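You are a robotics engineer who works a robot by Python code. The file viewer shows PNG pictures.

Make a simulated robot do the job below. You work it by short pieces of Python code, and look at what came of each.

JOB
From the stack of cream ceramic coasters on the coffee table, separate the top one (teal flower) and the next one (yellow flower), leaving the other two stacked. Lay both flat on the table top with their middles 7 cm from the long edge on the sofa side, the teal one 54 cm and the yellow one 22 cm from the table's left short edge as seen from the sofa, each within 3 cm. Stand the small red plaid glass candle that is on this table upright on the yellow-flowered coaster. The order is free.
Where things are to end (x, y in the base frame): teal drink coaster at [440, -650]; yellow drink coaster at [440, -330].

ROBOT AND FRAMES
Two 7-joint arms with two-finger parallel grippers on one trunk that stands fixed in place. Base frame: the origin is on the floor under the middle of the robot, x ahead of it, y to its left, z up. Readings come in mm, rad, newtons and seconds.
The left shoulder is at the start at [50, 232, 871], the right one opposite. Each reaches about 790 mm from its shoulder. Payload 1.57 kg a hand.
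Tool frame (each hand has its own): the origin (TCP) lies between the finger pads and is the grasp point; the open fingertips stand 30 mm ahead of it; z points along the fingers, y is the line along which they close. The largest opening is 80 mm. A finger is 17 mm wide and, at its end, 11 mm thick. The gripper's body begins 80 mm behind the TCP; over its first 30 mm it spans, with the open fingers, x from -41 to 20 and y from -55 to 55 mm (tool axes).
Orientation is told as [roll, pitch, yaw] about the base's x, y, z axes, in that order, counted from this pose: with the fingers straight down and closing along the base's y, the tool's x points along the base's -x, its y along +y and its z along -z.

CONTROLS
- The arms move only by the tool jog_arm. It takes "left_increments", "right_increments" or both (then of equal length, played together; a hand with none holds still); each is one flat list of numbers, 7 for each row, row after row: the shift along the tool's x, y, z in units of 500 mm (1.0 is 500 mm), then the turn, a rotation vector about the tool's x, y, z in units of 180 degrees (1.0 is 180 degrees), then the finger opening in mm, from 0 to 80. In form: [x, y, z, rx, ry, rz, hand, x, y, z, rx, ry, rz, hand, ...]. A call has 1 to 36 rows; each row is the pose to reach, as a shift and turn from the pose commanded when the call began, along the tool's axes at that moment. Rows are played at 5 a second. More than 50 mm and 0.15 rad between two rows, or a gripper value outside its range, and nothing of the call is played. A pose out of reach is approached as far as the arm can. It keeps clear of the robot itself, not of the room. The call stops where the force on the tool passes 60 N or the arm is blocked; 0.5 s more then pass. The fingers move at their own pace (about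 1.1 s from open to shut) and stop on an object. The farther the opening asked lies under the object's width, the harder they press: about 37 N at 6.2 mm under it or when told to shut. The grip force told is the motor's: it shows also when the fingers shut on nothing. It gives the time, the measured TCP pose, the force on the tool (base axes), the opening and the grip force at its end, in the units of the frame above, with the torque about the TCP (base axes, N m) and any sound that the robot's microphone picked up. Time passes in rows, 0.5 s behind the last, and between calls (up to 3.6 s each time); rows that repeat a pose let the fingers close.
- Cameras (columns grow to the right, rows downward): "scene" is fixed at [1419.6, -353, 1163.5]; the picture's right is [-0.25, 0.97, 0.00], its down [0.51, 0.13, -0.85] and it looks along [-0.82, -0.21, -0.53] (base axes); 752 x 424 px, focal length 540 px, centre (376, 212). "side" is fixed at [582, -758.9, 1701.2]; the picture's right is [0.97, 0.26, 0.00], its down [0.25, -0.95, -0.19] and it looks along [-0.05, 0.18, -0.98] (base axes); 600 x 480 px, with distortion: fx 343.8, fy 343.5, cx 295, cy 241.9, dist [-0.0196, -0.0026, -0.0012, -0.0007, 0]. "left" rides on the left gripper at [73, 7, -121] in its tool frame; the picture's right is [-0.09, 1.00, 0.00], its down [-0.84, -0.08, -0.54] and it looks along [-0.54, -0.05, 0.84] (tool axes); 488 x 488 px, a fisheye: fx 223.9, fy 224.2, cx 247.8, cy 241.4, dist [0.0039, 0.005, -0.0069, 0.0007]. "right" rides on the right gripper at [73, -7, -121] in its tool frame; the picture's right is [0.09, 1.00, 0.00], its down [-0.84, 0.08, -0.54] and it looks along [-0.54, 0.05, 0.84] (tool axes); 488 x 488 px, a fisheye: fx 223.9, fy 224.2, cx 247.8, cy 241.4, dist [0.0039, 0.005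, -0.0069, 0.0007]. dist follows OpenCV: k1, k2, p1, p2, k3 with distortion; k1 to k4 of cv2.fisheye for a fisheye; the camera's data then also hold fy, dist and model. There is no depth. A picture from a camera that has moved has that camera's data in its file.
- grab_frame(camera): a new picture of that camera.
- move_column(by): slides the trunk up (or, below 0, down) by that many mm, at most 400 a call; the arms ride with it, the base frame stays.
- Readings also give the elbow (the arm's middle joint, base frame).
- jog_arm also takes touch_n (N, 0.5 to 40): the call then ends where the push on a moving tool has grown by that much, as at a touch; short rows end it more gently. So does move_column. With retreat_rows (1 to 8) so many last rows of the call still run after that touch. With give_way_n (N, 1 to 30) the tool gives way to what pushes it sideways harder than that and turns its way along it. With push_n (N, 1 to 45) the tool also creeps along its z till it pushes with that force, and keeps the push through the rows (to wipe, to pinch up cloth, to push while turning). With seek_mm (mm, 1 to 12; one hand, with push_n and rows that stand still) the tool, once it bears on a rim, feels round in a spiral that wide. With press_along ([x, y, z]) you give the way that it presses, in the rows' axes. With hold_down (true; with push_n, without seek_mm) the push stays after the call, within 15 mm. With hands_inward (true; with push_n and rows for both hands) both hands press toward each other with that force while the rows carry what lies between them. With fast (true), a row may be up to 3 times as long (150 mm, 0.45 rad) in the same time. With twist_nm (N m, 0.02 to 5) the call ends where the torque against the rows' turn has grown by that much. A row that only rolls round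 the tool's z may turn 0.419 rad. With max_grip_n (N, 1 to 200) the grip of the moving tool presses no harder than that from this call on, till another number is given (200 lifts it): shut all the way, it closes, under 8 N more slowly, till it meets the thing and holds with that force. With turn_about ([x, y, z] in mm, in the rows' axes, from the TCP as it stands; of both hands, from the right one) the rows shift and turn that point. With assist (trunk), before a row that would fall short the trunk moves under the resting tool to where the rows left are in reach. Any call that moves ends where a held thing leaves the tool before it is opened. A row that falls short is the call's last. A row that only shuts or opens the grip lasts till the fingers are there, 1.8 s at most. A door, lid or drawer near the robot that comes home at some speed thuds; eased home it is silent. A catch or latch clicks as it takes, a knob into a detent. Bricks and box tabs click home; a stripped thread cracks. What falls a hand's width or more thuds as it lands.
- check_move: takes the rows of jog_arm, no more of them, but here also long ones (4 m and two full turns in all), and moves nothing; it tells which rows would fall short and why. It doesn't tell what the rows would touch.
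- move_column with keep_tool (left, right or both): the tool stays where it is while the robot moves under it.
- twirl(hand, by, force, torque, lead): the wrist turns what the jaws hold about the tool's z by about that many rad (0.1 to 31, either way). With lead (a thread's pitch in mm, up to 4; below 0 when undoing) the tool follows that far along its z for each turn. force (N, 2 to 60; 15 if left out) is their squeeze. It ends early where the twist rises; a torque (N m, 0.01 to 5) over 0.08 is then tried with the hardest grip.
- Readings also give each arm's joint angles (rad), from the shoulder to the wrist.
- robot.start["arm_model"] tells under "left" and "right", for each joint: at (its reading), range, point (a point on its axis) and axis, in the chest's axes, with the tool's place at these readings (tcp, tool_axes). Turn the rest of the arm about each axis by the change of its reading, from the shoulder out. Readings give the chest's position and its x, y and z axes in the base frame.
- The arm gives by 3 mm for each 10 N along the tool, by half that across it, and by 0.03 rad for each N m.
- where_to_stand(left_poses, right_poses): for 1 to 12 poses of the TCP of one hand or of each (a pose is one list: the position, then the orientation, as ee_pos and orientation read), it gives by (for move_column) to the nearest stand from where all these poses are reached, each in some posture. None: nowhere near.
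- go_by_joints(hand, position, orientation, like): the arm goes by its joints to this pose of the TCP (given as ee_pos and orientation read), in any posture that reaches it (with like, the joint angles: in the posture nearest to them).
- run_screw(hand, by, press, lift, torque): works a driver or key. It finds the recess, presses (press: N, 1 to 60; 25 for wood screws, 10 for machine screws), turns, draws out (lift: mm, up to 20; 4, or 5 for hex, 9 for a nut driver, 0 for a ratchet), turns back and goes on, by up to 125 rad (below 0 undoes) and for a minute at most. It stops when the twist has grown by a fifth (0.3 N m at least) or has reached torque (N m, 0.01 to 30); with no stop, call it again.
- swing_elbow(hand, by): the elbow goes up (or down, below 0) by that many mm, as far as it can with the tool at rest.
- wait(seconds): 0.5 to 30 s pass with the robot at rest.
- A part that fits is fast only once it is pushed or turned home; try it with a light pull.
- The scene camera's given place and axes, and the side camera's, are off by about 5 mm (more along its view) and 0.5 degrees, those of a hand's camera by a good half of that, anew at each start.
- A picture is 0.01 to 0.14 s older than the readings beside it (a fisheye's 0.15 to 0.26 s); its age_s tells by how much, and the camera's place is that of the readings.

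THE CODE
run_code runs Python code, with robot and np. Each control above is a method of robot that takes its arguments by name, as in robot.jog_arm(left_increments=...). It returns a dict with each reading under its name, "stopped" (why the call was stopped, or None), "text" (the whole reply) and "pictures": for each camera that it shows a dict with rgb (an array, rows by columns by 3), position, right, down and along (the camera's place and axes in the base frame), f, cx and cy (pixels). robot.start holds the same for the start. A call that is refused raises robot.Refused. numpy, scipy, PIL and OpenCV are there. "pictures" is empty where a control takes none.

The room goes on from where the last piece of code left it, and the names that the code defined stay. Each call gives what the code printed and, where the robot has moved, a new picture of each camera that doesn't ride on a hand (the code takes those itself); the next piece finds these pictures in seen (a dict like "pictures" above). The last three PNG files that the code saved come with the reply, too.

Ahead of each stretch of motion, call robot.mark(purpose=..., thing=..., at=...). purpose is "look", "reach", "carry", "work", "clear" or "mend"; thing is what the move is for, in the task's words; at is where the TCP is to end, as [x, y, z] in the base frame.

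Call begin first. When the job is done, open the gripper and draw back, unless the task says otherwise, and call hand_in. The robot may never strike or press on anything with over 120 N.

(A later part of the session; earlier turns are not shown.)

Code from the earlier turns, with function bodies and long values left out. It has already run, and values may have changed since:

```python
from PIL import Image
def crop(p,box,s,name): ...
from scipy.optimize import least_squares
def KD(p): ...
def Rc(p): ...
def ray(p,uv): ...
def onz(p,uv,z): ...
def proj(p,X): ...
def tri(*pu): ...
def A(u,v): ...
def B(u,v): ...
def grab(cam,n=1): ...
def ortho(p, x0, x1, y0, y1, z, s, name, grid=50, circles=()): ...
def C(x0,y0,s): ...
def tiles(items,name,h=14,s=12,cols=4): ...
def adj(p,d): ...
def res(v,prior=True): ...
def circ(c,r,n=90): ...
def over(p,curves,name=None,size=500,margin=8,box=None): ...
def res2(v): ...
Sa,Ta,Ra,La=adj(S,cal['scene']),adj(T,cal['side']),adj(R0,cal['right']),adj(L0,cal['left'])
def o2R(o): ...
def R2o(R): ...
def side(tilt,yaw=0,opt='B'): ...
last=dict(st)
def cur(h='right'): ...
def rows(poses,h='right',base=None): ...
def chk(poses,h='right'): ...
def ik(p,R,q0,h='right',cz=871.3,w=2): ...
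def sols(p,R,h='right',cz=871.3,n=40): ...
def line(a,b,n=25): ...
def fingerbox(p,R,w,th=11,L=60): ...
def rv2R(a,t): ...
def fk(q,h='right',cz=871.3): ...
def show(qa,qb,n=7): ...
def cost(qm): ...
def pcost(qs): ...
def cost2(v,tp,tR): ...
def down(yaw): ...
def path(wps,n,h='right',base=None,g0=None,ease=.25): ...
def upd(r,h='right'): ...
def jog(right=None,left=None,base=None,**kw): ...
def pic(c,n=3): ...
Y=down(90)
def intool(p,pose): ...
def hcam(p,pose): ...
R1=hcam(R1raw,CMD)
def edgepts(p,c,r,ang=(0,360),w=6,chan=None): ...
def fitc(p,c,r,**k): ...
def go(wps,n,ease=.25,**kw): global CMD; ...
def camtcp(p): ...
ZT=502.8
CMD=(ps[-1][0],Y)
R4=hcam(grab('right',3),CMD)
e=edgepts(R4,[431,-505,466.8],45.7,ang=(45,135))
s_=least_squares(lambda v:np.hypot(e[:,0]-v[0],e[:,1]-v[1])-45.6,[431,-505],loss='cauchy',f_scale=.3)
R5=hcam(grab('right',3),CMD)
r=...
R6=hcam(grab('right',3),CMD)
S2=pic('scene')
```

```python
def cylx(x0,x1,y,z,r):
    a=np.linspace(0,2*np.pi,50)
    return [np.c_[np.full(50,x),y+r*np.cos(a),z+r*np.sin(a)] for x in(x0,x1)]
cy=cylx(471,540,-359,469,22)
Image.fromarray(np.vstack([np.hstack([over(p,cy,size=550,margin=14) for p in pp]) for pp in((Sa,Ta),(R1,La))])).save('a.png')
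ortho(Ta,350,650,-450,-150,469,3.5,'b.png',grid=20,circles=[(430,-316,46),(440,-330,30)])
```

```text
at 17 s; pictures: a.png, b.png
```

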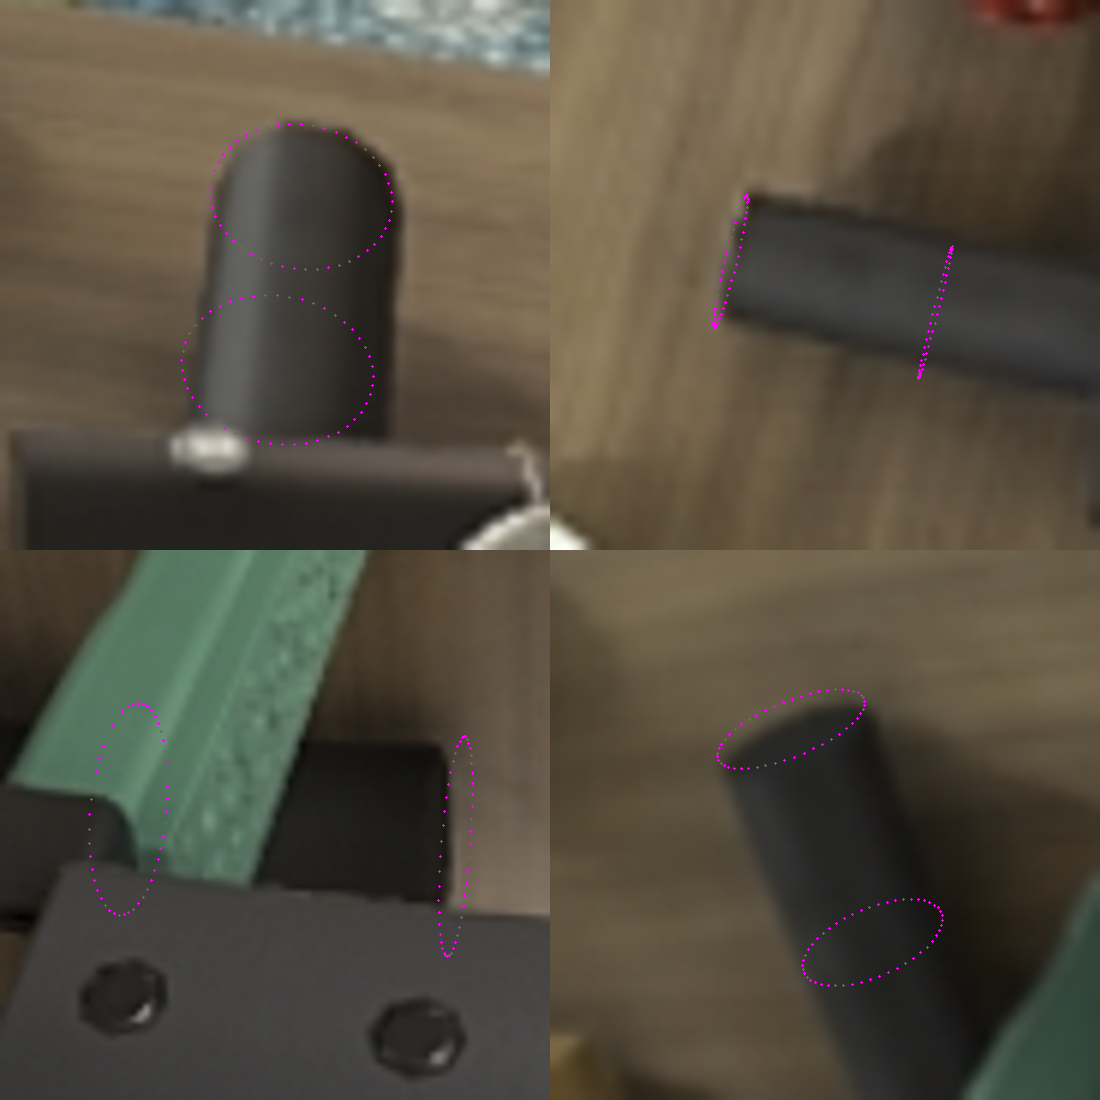

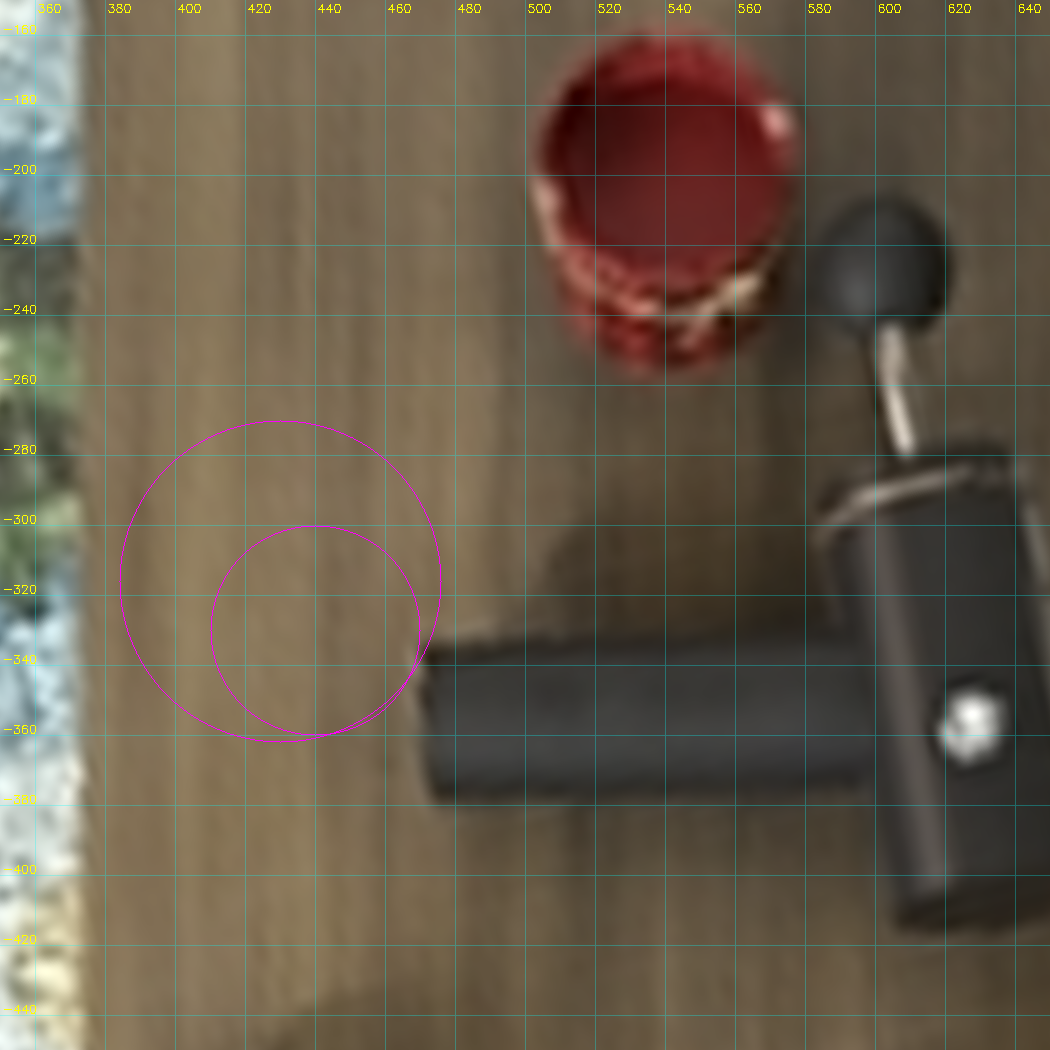

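```python
def tcp_for(c,hd,z,off=38.8):
    a=np.radians(hd);return (np.array([c[0]+off*np.sin(a),c[1]-off*np.cos(a),z]),down(90+hd),72)
ZY=ZT-6-3.7
seqy=[([430,-555,ZY],Y,72),([430,-468,ZY],Y,72),tcp_for((419,-355),-5,481.3),tcp_for((429,-319),-20,481.3)]
def chk2(rs,lp=None):
    a=dict(right_increments=rows(rs,'right',CMD))
    if lp is not None: a['left_increments']=rows([(lp,cur('left')[1],80)]*len(rs),'left')
    print(robot.check_move(**a)['text'])
chk2(seqy)
for yaw in (0,25):
  seqc=seqy+[([430,-350,540],down(60),80),([541,-214,560],down(yaw),80),([541,-214,500],down(yaw),80),([480,-260,540],down(yaw),80),([429,-319,506],down(yaw),80),([400,-340,640],down(yaw),80)]
  for lp in (None,[344,30,797],[344,90,797],[344,150,797]):
    print(yaw,lp,end=': ');chk2(seqc,lp)
```

```text
every row is in reach
0 None: right hand would fall short: row 6, 7, 8 (row 6: the arm would meet the other arm; short by 58.0 mm and 0.349 rad; another posture of the arm reaches the last pose; with assist the robot looks for a place from which the rows are in reach)
0 [344, 30, 797]: every row is in reach
0 [344, 90, 797]: every row is in reach
0 [344, 150, 797]: every row is in reach
25 None: right hand would fall short: row 6, 7, 8 (row 6: the arm would meet the other arm; short by 93.0 mm and 0.314 rad; another posture of the arm reaches the last pose; with assist the robot looks for a place from which the rows are in reach)
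25 [344, 30, 797]: every row is in reach
25 [344, 90, 797]: every row is in reach
25 [344, 150, 797]: every row is in reach
at 17 s; pictures: scene, side
```

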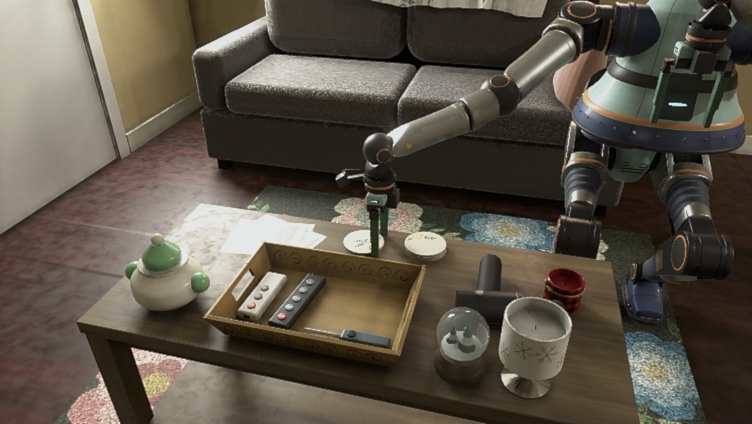

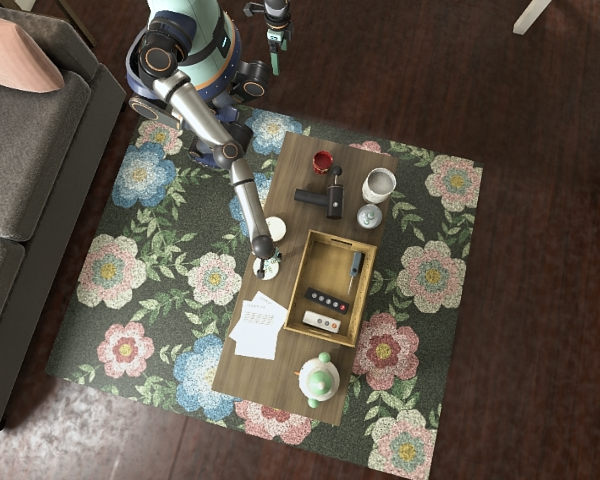

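```python
robot.mark(purpose='reach',thing='yellow flower coaster',at=[430,-552,ZY])
r=go([([439.5,-600,482.5],Y,72),([432,-570,ZY],Y,72),([430,-552,ZY],Y,72)],6)
R7=hcam(grab('right',3),CMD);print(camtcp(grab('right')),fitc(R7,[430,-507,466.8],45.6,ang=(-20,200)))
robot.mark(purpose='work',thing='yellow flower coaster',at=[float(v) for v in seqy[-1][0]])
r=go([([430,-526,ZY],Y,72)],6,ease=.2,touch_n=7)
R8=hcam(grab('right',3),CMD);print(camtcp(grab('right')),fitc(R8,[430,-487,466.8],45.6))
crop(R8,(124,130,374,350),4,'a.png')
S2=pic('scene');crop(S2,(385,210,475,275),12,'b.png')
```

```text
t 18.2 stopped None | [429.8, -552.5, 493.7] [0.0, -0.001, 1.574] F [-0.3, -0.6, 0.1] T [-0.01, 0.01, 0.0] w 72.0 gf 0.1 chest [-0.1, -0.5, 871.3]
[ 430.6 -552.4  492.1] (array([ 429.55, -504.97,   45.76]), np.float64(0.14))
t 20.0 stopped None | [430.4, -526.1, 494.4] [0.0, -0.001, 1.574] F [-0.5, -0.6, 0.3] T [-0.03, 0.03, 0.02] w 72.0 gf 0.6 chest [-0.1, -0.5, 871.3]
[ 429.5 -526.8  494.4] (array([ 429.92, -490.71,   45.42]), np.float64(0.26))
at 20 s; pictures: scene, side, a.png, b.png
```

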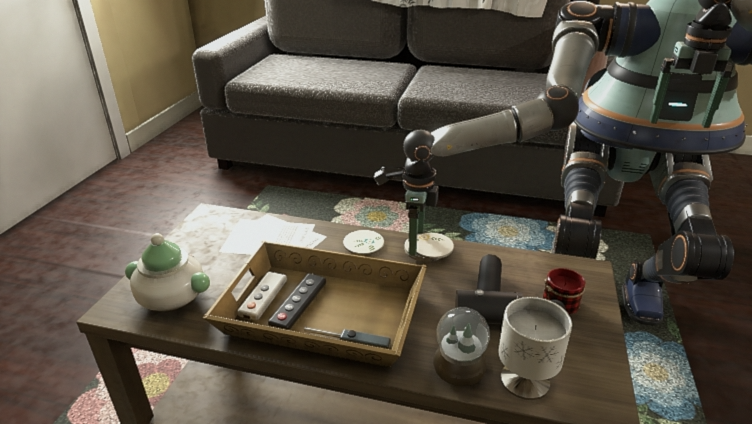

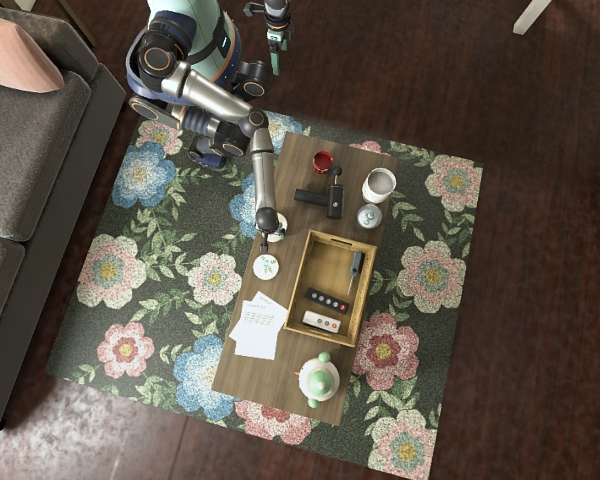

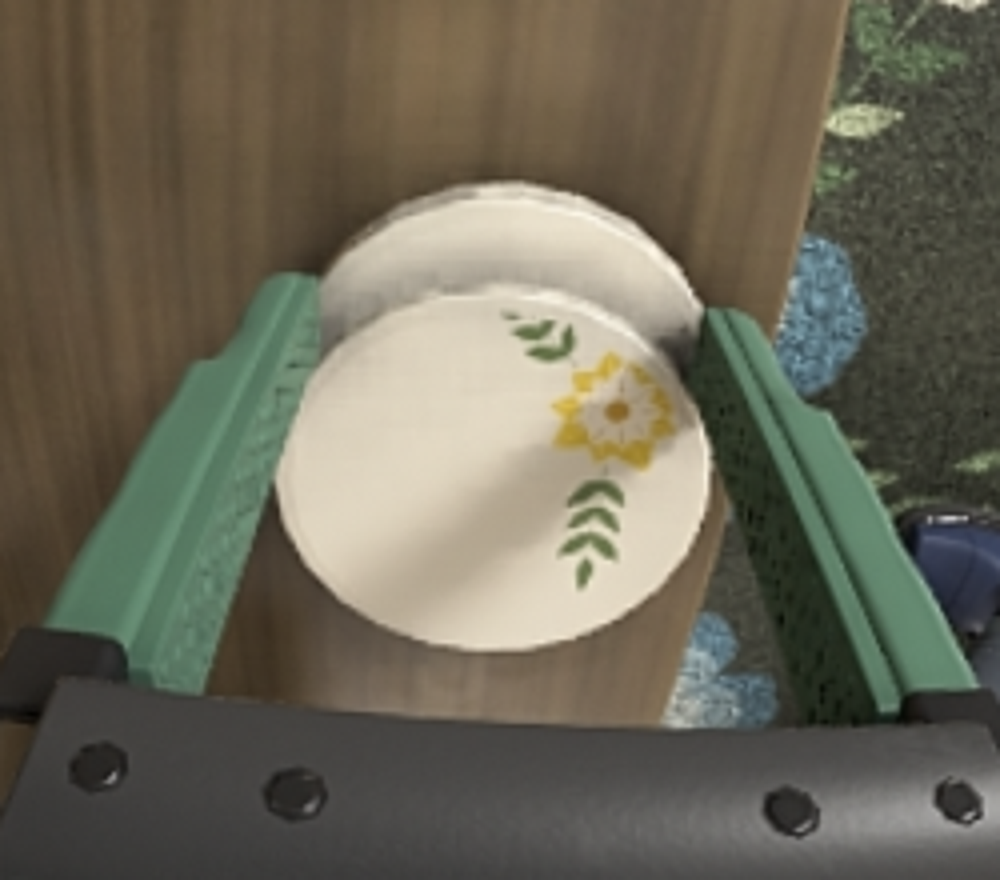

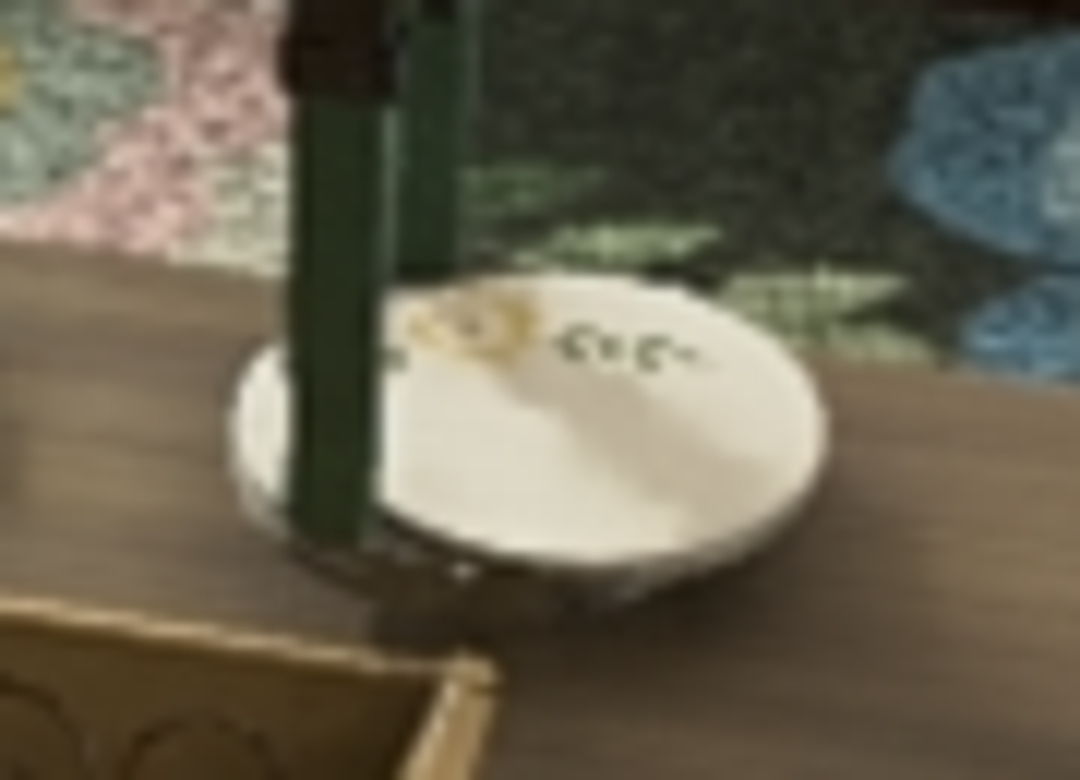

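```python
e=edgepts(R8,[430,-505,460.8],45.7,ang=(225,315));s_=least_squares(lambda v:np.hypot(e[:,0]-v[0],e[:,1]-v[1])-45.6,[430,-505],loss='cauchy',f_scale=.3);print('third',s_.x)
r=go([([430,-464,ZY-.3],Y,72),([430,-459.5,ZY-2.5],Y,72),([429.5,-454,485],Y,72),([428.5,-446,481.3],Y,72),([422,-424,481.3],Y,72)],24,ease=.08,touch_n=7)
print([l for l in r['text'].split('\n') if not l.startswith(('left','right','chest'))])
R9=hcam(grab('right',3),CMD);print(camtcp(grab('right')),fitc(R9,[CMD[0][0],CMD[0][1]+36,454.8],45.6,ang=(-20,200)),fitc(R9,[430,-506,460.8],45.6))
crop(R9,(70,30,430,390),3,'a.png')
ortho(R9,340,540,-470,-270,454.8,4.5,'b.png',grid=20,circles=[(429,-320.5,45.7)])
S2=pic('scene');crop(S2,(385,210,525,295),9,'c.png')
```

```text
third [ 430.83095847 -509.18800439]
t 25.2 stopped None | [422.7, -424.6, 481.2] [0.0, -0.001, 1.574] F [-0.1, -0.6, -0.2] T [-0.01, 0.01, 0.01] w 72.1 gf 0.6 chest [-0.1, -0.5, 871.3]
['time: 25.2', 'trunk travel left (down, up): [-39.0, 403.0]']
[ 422.8 -423.5  481.9] (array([ 422.14, -388.07,   45.45]), np.float64(0.17)) (array([ 428.62, -504.04,   45.46]), np.float64(0.1))
at 25 s; pictures: scene, side, a.png, b.png, c.png
```

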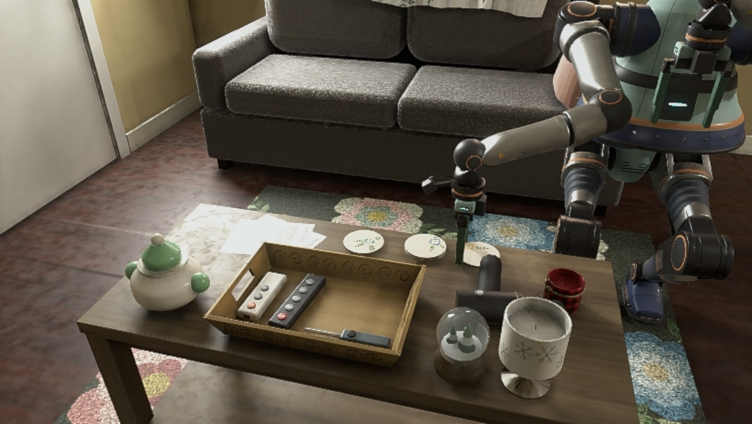

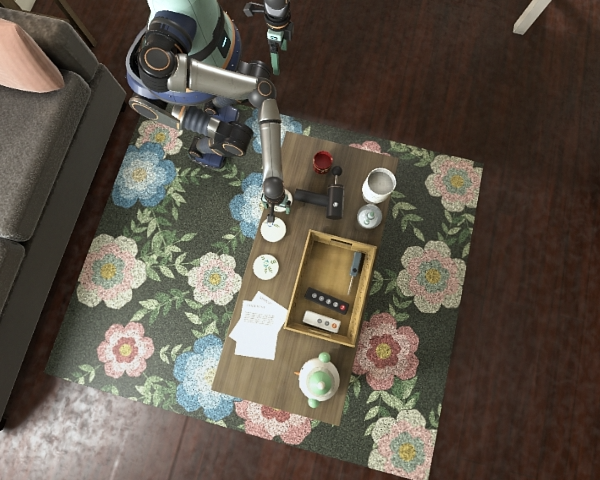

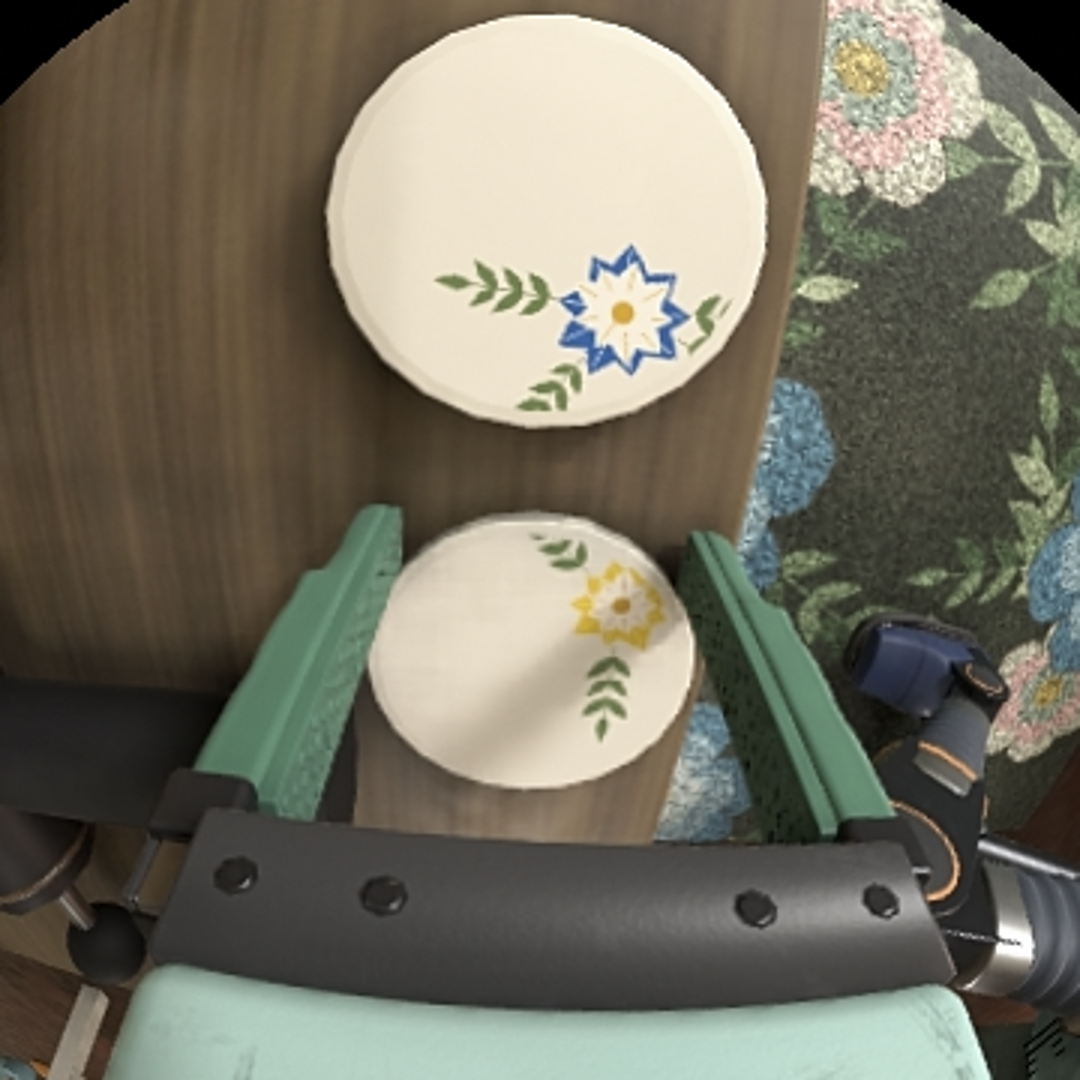

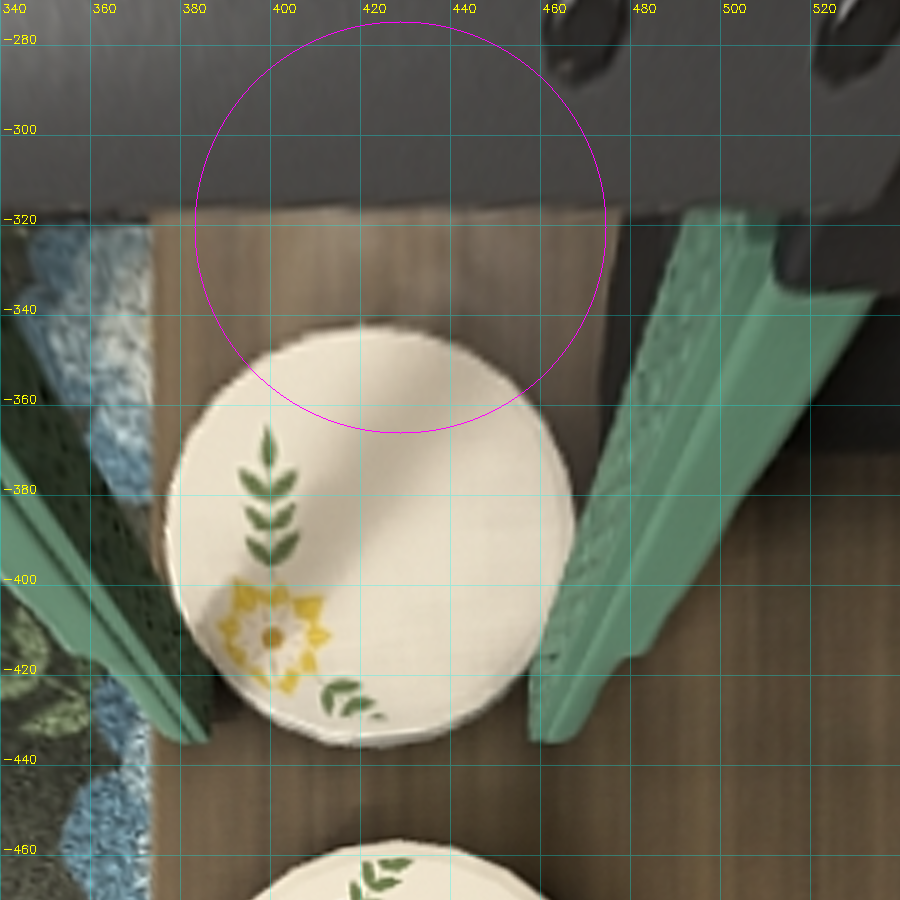

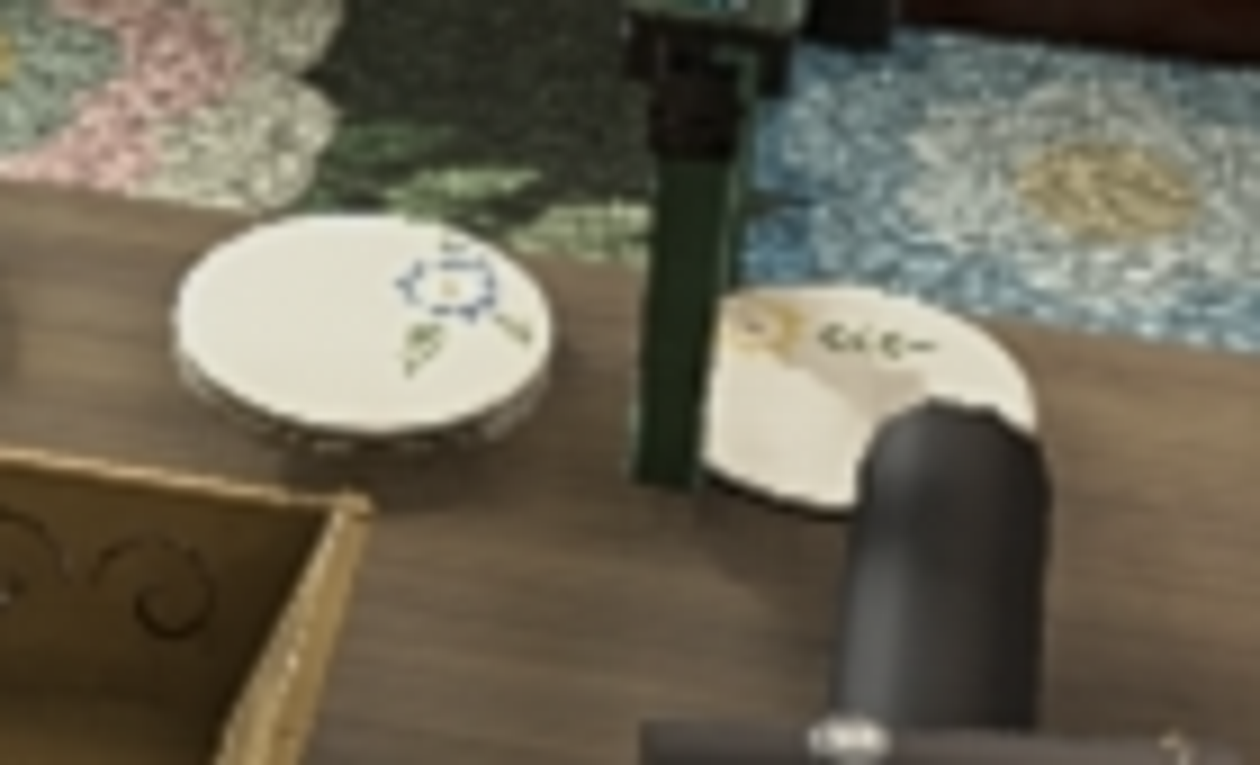

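```python
wp=[tcp_for(c,h,481.3,37) for c,h in[((421,-360),-8),((421.5,-343),-14),((424.5,-329),-19),((429.5,-317.5),-22)]]
robot.mark(purpose='work',thing='yellow flower coaster',at=[float(v) for v in wp[-1][0]])
r=go(wp,15,ease=.12,touch_n=6)
R10=hcam(grab('right',3),CMD);print(camtcp(grab('right')),fitc(R10,[429.5,-318.5,454.8],45.6,ang=(-40,180)))
crop(R10,(70,60,430,420),3,'a.png')
S2=pic('scene');crop(S2,(385,210,605,330),6,'c.png')
for yaw in (135,0):
  seqc=[([412,-360,540],down(75),80),([542,-214,560],down(yaw),80),([542,-214,500],down(yaw),80),([480,-260,540],down(yaw),80),([429,-319,506],down(yaw),80),([400,-340,640],down(yaw),80)]
  for lp in (None,[344,40,797]):
    print(yaw,lp,end=': ');chk2(seqc,lp)
```

```text
t 29.7 stopped None | [415.5, -352.2, 482.8] [-0.001, -0.002, 1.193] F [-0.1, -0.7, 0.7] T [0.01, -0.02, 0.0] w 72.1 gf 0.3 chest [0.2, 0.6, 875.9]
[ 413.7 -351.1  481.3] (array([ 429.18, -318.85,   45.42]), np.float64(0.17))
135 None: right hand would fall short: row 2, 3, 4 (row 2: the arm would meet the other arm; short by 54.0 mm and 0.297 rad; another posture of the arm reaches the last pose; with assist the robot looks for a place from which the rows are in reach)
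135 [344, 40, 797]: every row is in reach
0 None: right hand would fall short: row 2, 3, 4 (row 2: the arm would meet the other arm; short by 55.0 mm and 0.384 rad; another posture of the arm reaches the last pose; with assist the robot looks for a place from which the rows are in reach)
0 [344, 40, 797]: every row is in reach
at 30 s; pictures: scene, side, a.png, c.png
```

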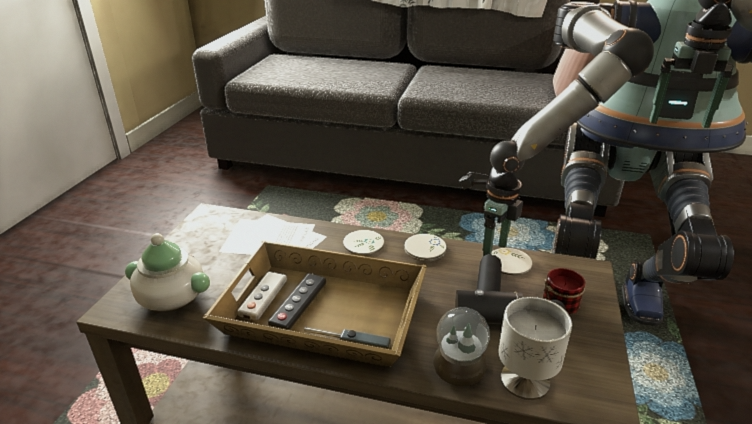

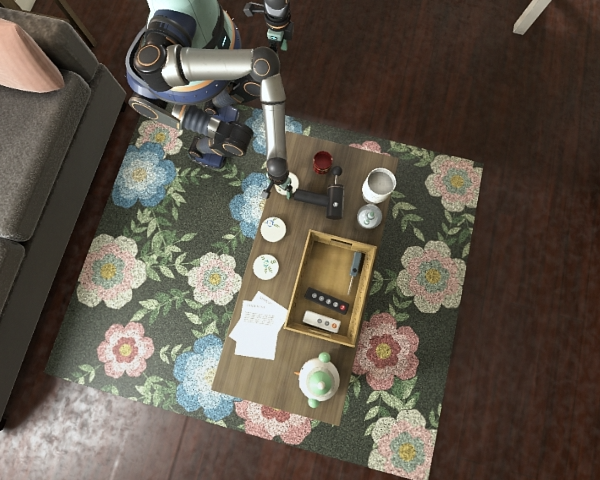

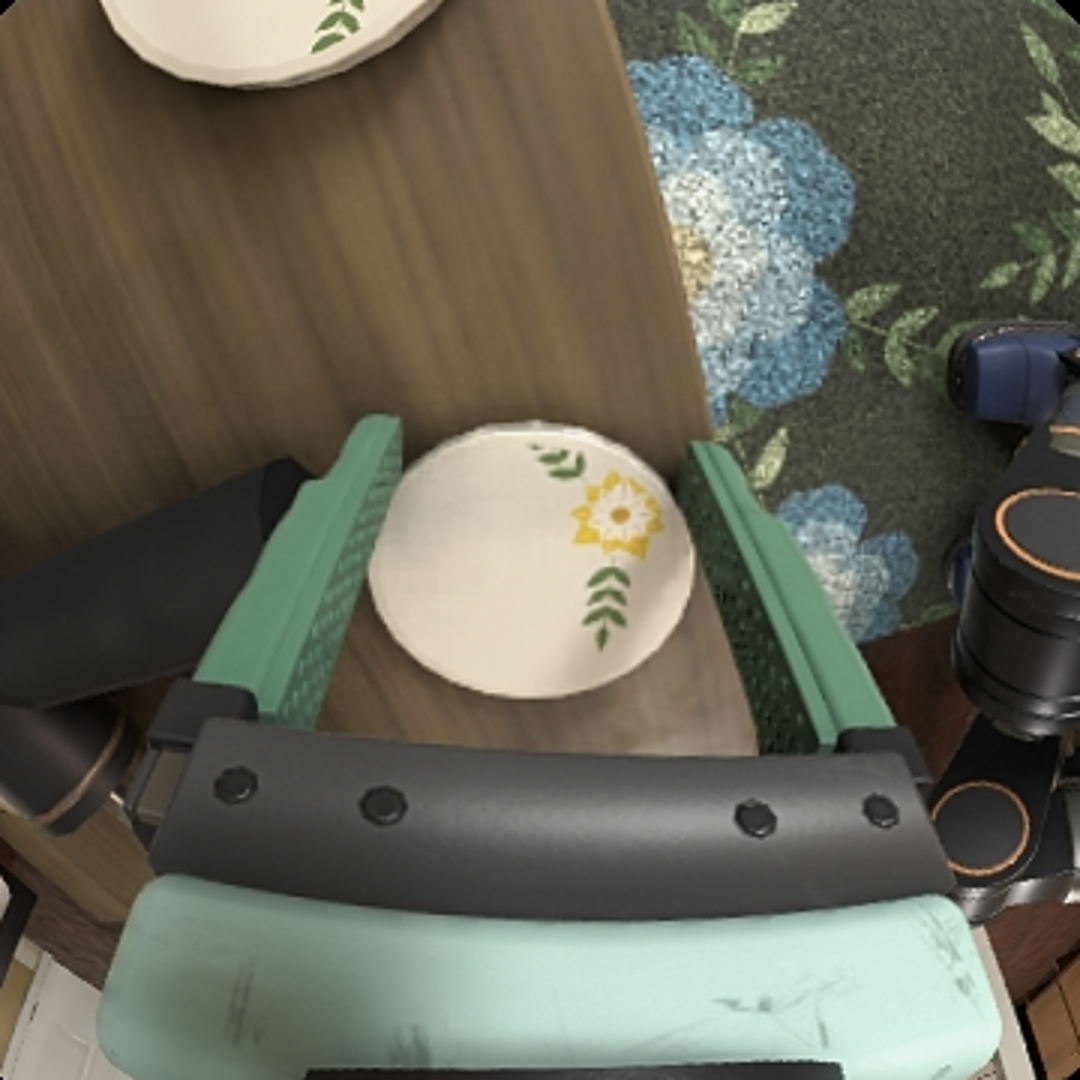

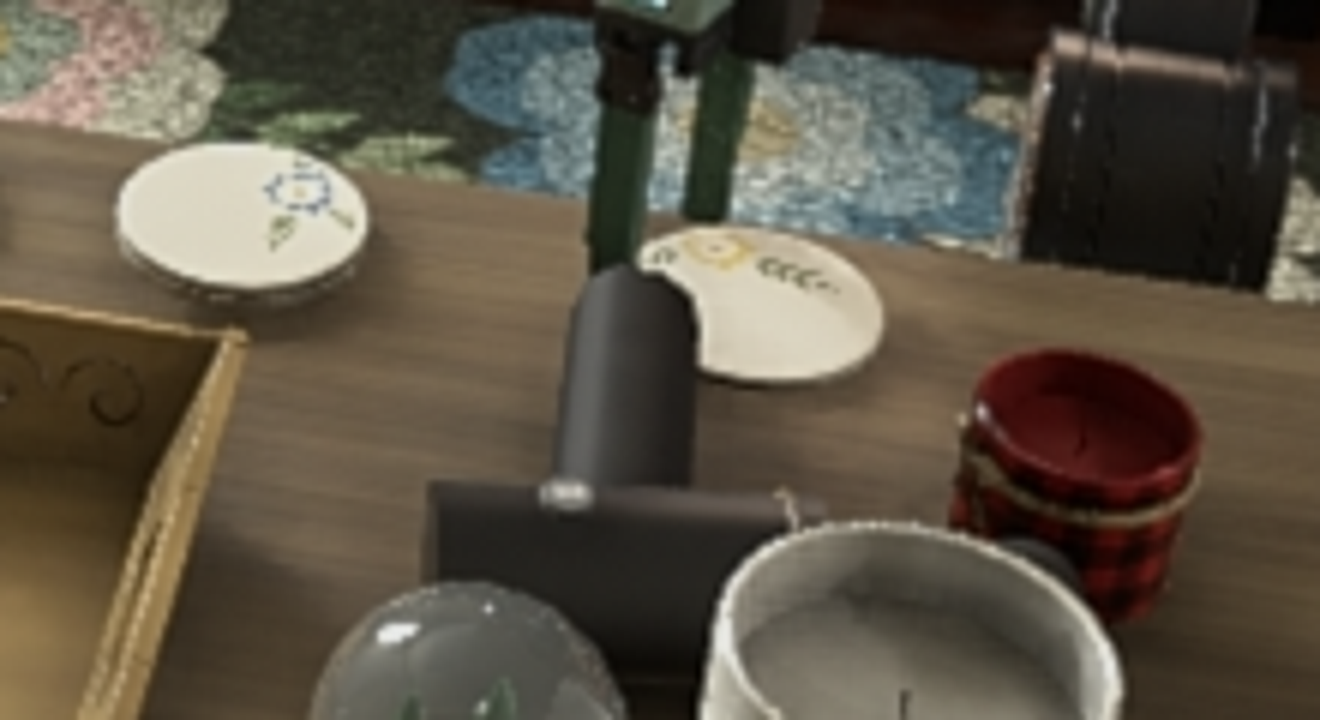

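```python
print('tall',tri((Sa,A(790,597)),(Ta,B(907,398)))[0],last['right_joint angles'],last['right_elbow'],last['left_ee_pos'])
YC=down(135)
wp=[([412.5,-357,488],down(68),72),([418,-345,530],down(72),76),([470,-285,566],down(103),80),([542,-214,556],YC,80)]
ps=path(wp,15,base=CMD)
pl,Rl=cur('left');pls=path([([pl[0],90,pl[2]],Rl,80)],9,h='left');pls+= [pls[-1]]*6
c=robot.check_move(right_increments=rows(ps,'right',CMD),left_increments=rows(pls,'left'))['text'];print(c)
if c.startswith('every'):
    robot.mark(purpose='reach',thing='small red plaid glass candle',at=[542,-214,500])
    r=jog(ps,pls,base=CMD);CMD=(ps[-1][0],YC)
    print(r['right_joint angles'],r['right_elbow'])
    R11=hcam(grab('right',3),CMD);print(camtcp(grab('right')))
    over(R11,[circ([542,-214,510],35),circ([542,-214,449],35)]+fingerbox(*CMD,80),'a.png',size=1100,box=(130,110,370,320))
```

```text
tall [ 755.8 -275.3  585.3] [1.679, -0.284, 2.379, 1.637, 1.492, 0.791, 0.674] [336.5, -164.2, 893.5] [344.0, -43.8, 796.7]
every row is in reach
t 33.1 stopped None | [542.8, -213.6, 557.8] [0.003, -0.003, 2.36] F [-0.4, -1.5, 0.4] T [0.0, -0.02, 0.0] w 79.7 gf 0.1 chest [0.2, 0.6, 876.1]
[1.81, -0.407, 2.506, 1.173, 0.932, 0.948, 0.339] [319.7, -127.3, 924.0]
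[ 540.9 -214.9  557.6]
at 33 s; pictures: scene, side, a.png
```

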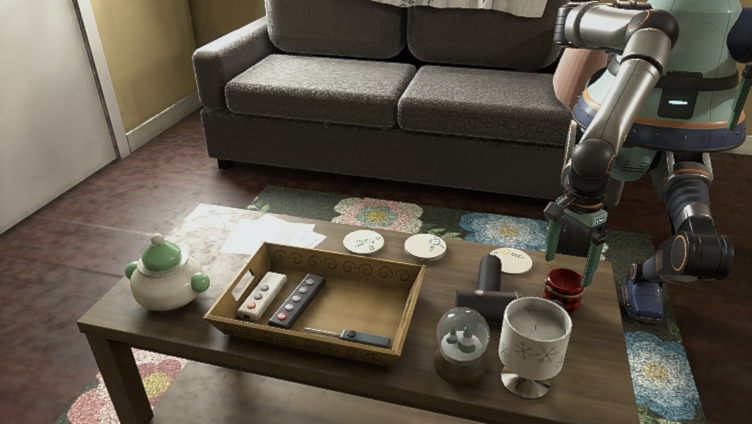

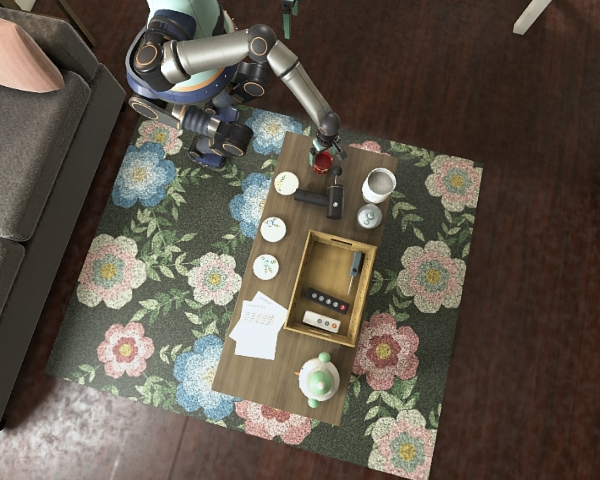

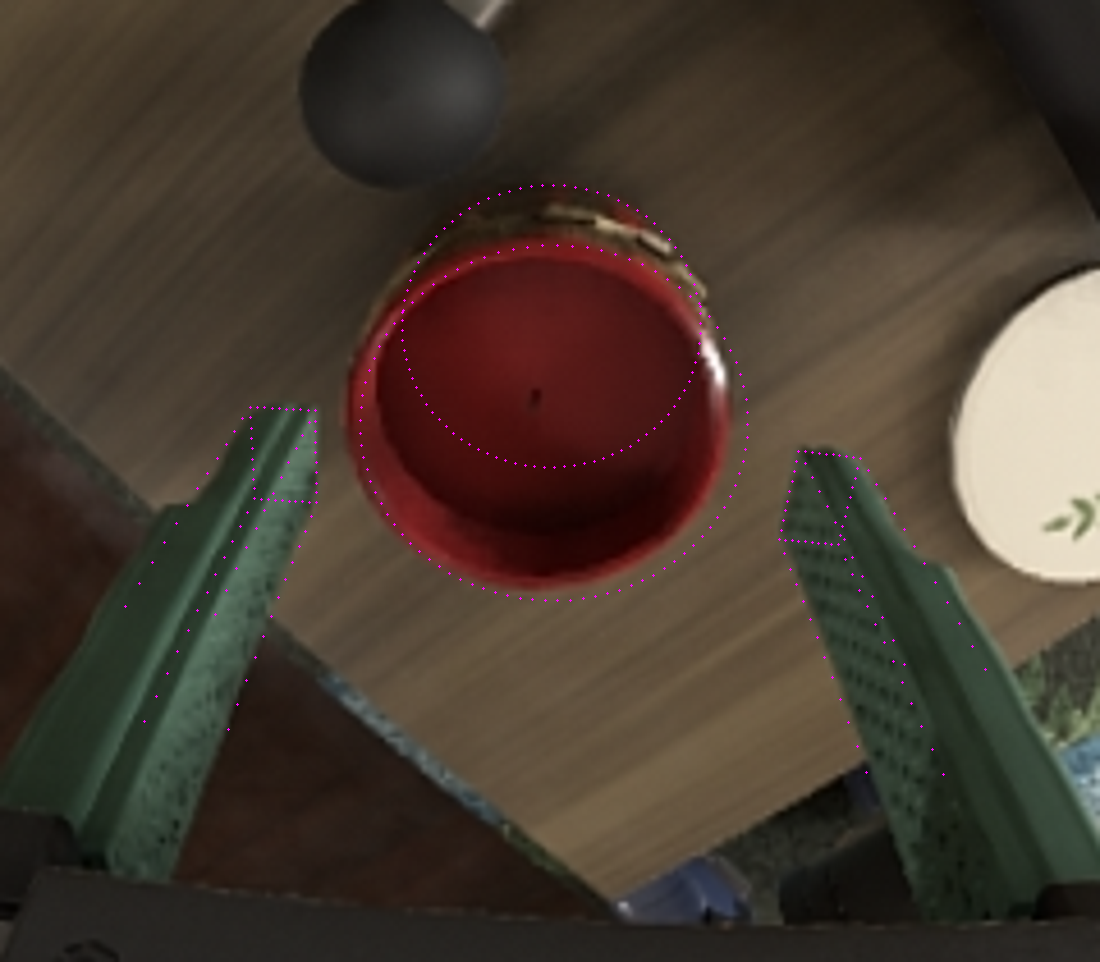

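```python
im=R11['rgb'].astype(float);red=(im[...,0]-im[...,1])/(im[...,0]+im[...,1]+20)
for z in(507,509,511): print(z,fitc(R11,[545,-213,z],34.5,chan=red))
print(fitc(R11,[429,-318,453.8],45.6))
chk2([([544,-212.5,545],YC,80),([544,-212.5,497],YC,80),([538,-215,530],YC,80),([470,-270,545],YC,80),([429,-318,530],YC,80),([429,-318,502],YC,80)])
```

```text
507 (array([ 544.74, -212.01,   34.93]), np.float64(0.24))
509 (array([ 545.39, -212.59,   34.52]), np.float64(0.24))
511 (array([ 546.02, -213.14,   34.11]), np.float64(0.24))
(array([ 432.88, -315.21,   45.92]), np.float64(0.24))
every row is in reach
at 33 s; pictures: scene, side
```

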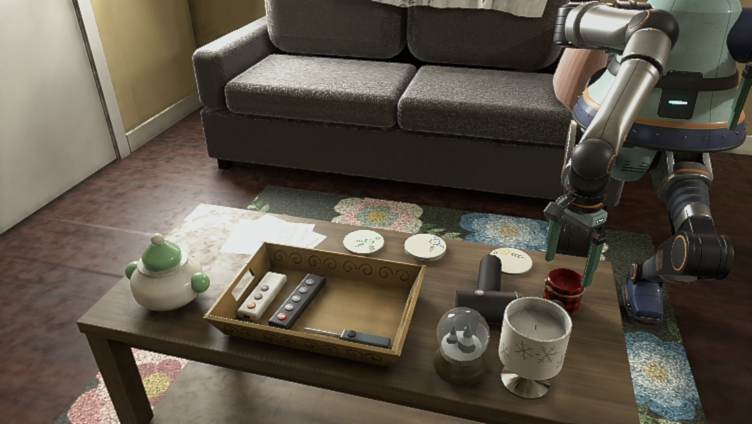

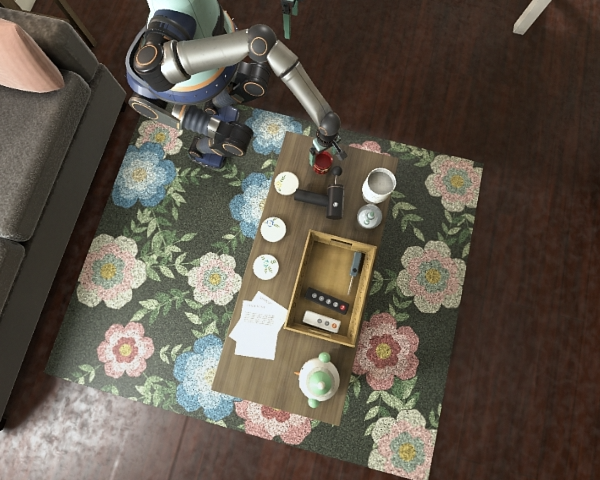

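```python
robot.mark(purpose='reach',thing='small red plaid glass candle',at=[543.7,-212,497])
r=go([([543.7,-212,545],YC,80),([543.7,-212,497],YC,80)],12,ease=.1,touch_n=6)
print(r['right_joint angles'])
R12=hcam(grab('right',3),CMD);print(camtcp(grab('right')))
im=R12['rgb'].astype(float);red=(im[...,0]-im[...,1])/(im[...,0]+im[...,1]+20)
for z in(507,509,511): print(z,fitc(R12,[544,-213,z],34.5,chan=red))
crop(R12,(110,110,390,350),4,'a.png')
```

```text
t 36.0 stopped None | [543.7, -211.8, 498.0] [0.001, -0.003, 2.358] F [0.2, -0.2, 0.2] T [0.02, -0.03, 0.01] w 79.7 gf 0.0 chest [0.2, 0.6, 876.1]
[1.642, -0.368, 2.489, 1.038, 0.942, 0.887, 0.379]
[ 543.1 -212.5  496.7]
507 (array([ 544.82, -212.23,   34.76]), np.float64(0.32))
509 (array([ 545.76, -213.04,   34.13]), np.float64(0.3))
511 (array([ 546.78, -213.87,   33.59]), np.float64(0.3))
at 36 s; pictures: scene, side, a.png
```

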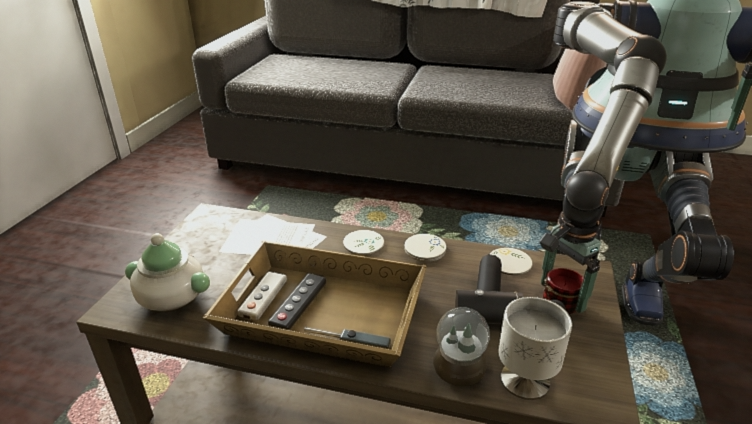

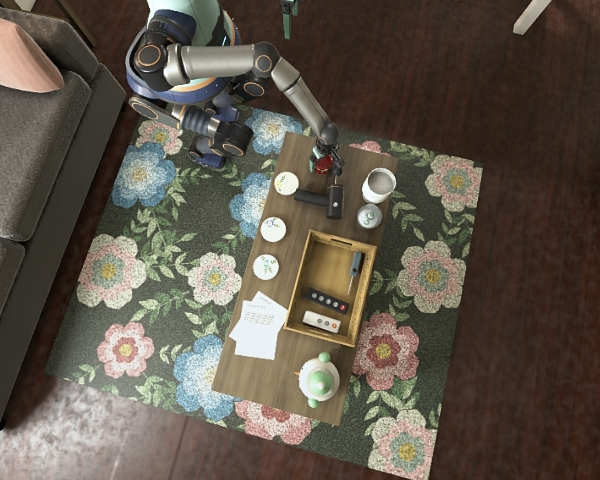

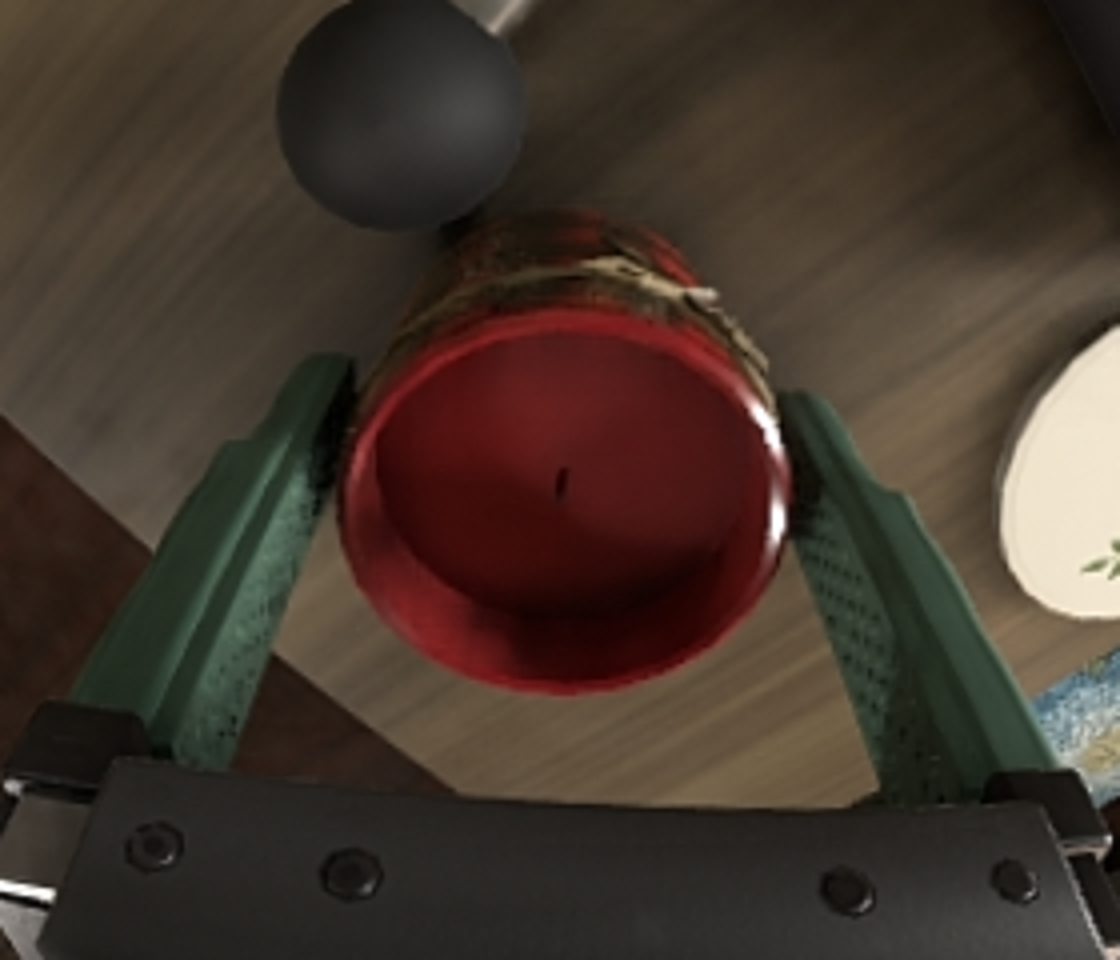

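```python
r=jog([(CMD[0],YC,0)],base=CMD,max_grip_n=20)
if 62<r['right_gripper_width']<76 and r['right_grasp_force']>10:
    robot.mark(purpose='carry',thing='small red plaid glass candle',at=[429.5,-317.5,503])
    r=go([([540,-212,515],YC,0),([472,-258,540],YC,0),([432,-312,526],YC,0),([429.5,-317.5,513],YC,0)],13)
R13=hcam(grab('right',3),CMD);print(camtcp(grab('right')))
im=R13['rgb'].astype(float);red=(im[...,0]-im[...,1])/(im[...,0]+im[...,1]+20)
print('candle',fitc(R13,CMD[0]+[1,0,10],34.7,chan=red),'coaster',fitc(R13,[430,-318,454.8],45.6,ang=(-130,30)))
crop(R13,(110,110,390,350),4,'a.png')
S2=pic('scene');crop(S2,(450,190,570,300),9,'c.png')
```

```text
t 37.0 stopped None | [543.3, -212.7, 498.2] [0.001, -0.002, 2.358] F [0.4, 0.5, -0.1] T [-0.02, 0.02, 0.01] w 69.6 gf 18.2 chest [0.2, 0.6, 876.1]
t 39.9 stopped stopped in row 11 (right hand): the held thing left the tool; the commanded pose is now the measured one | [431.0, -309.4, 528.8] [0.0, -0.006, 2.354] F [-2.2, 2.1, 0.2] T [0.04, 0.04, 0.02] w 41.7 gf 4.8 chest [0.1, 0.6, 876.3]
[ 431.8 -308.5  529.3]
candle (array([ 432.36, -304.74,   35.23]), np.float64(2.65)) coaster (array([ 427.77, -316.59,   51.96]), np.float64(0.99))
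at 40 s; pictures: scene, side, a.png, c.png
```

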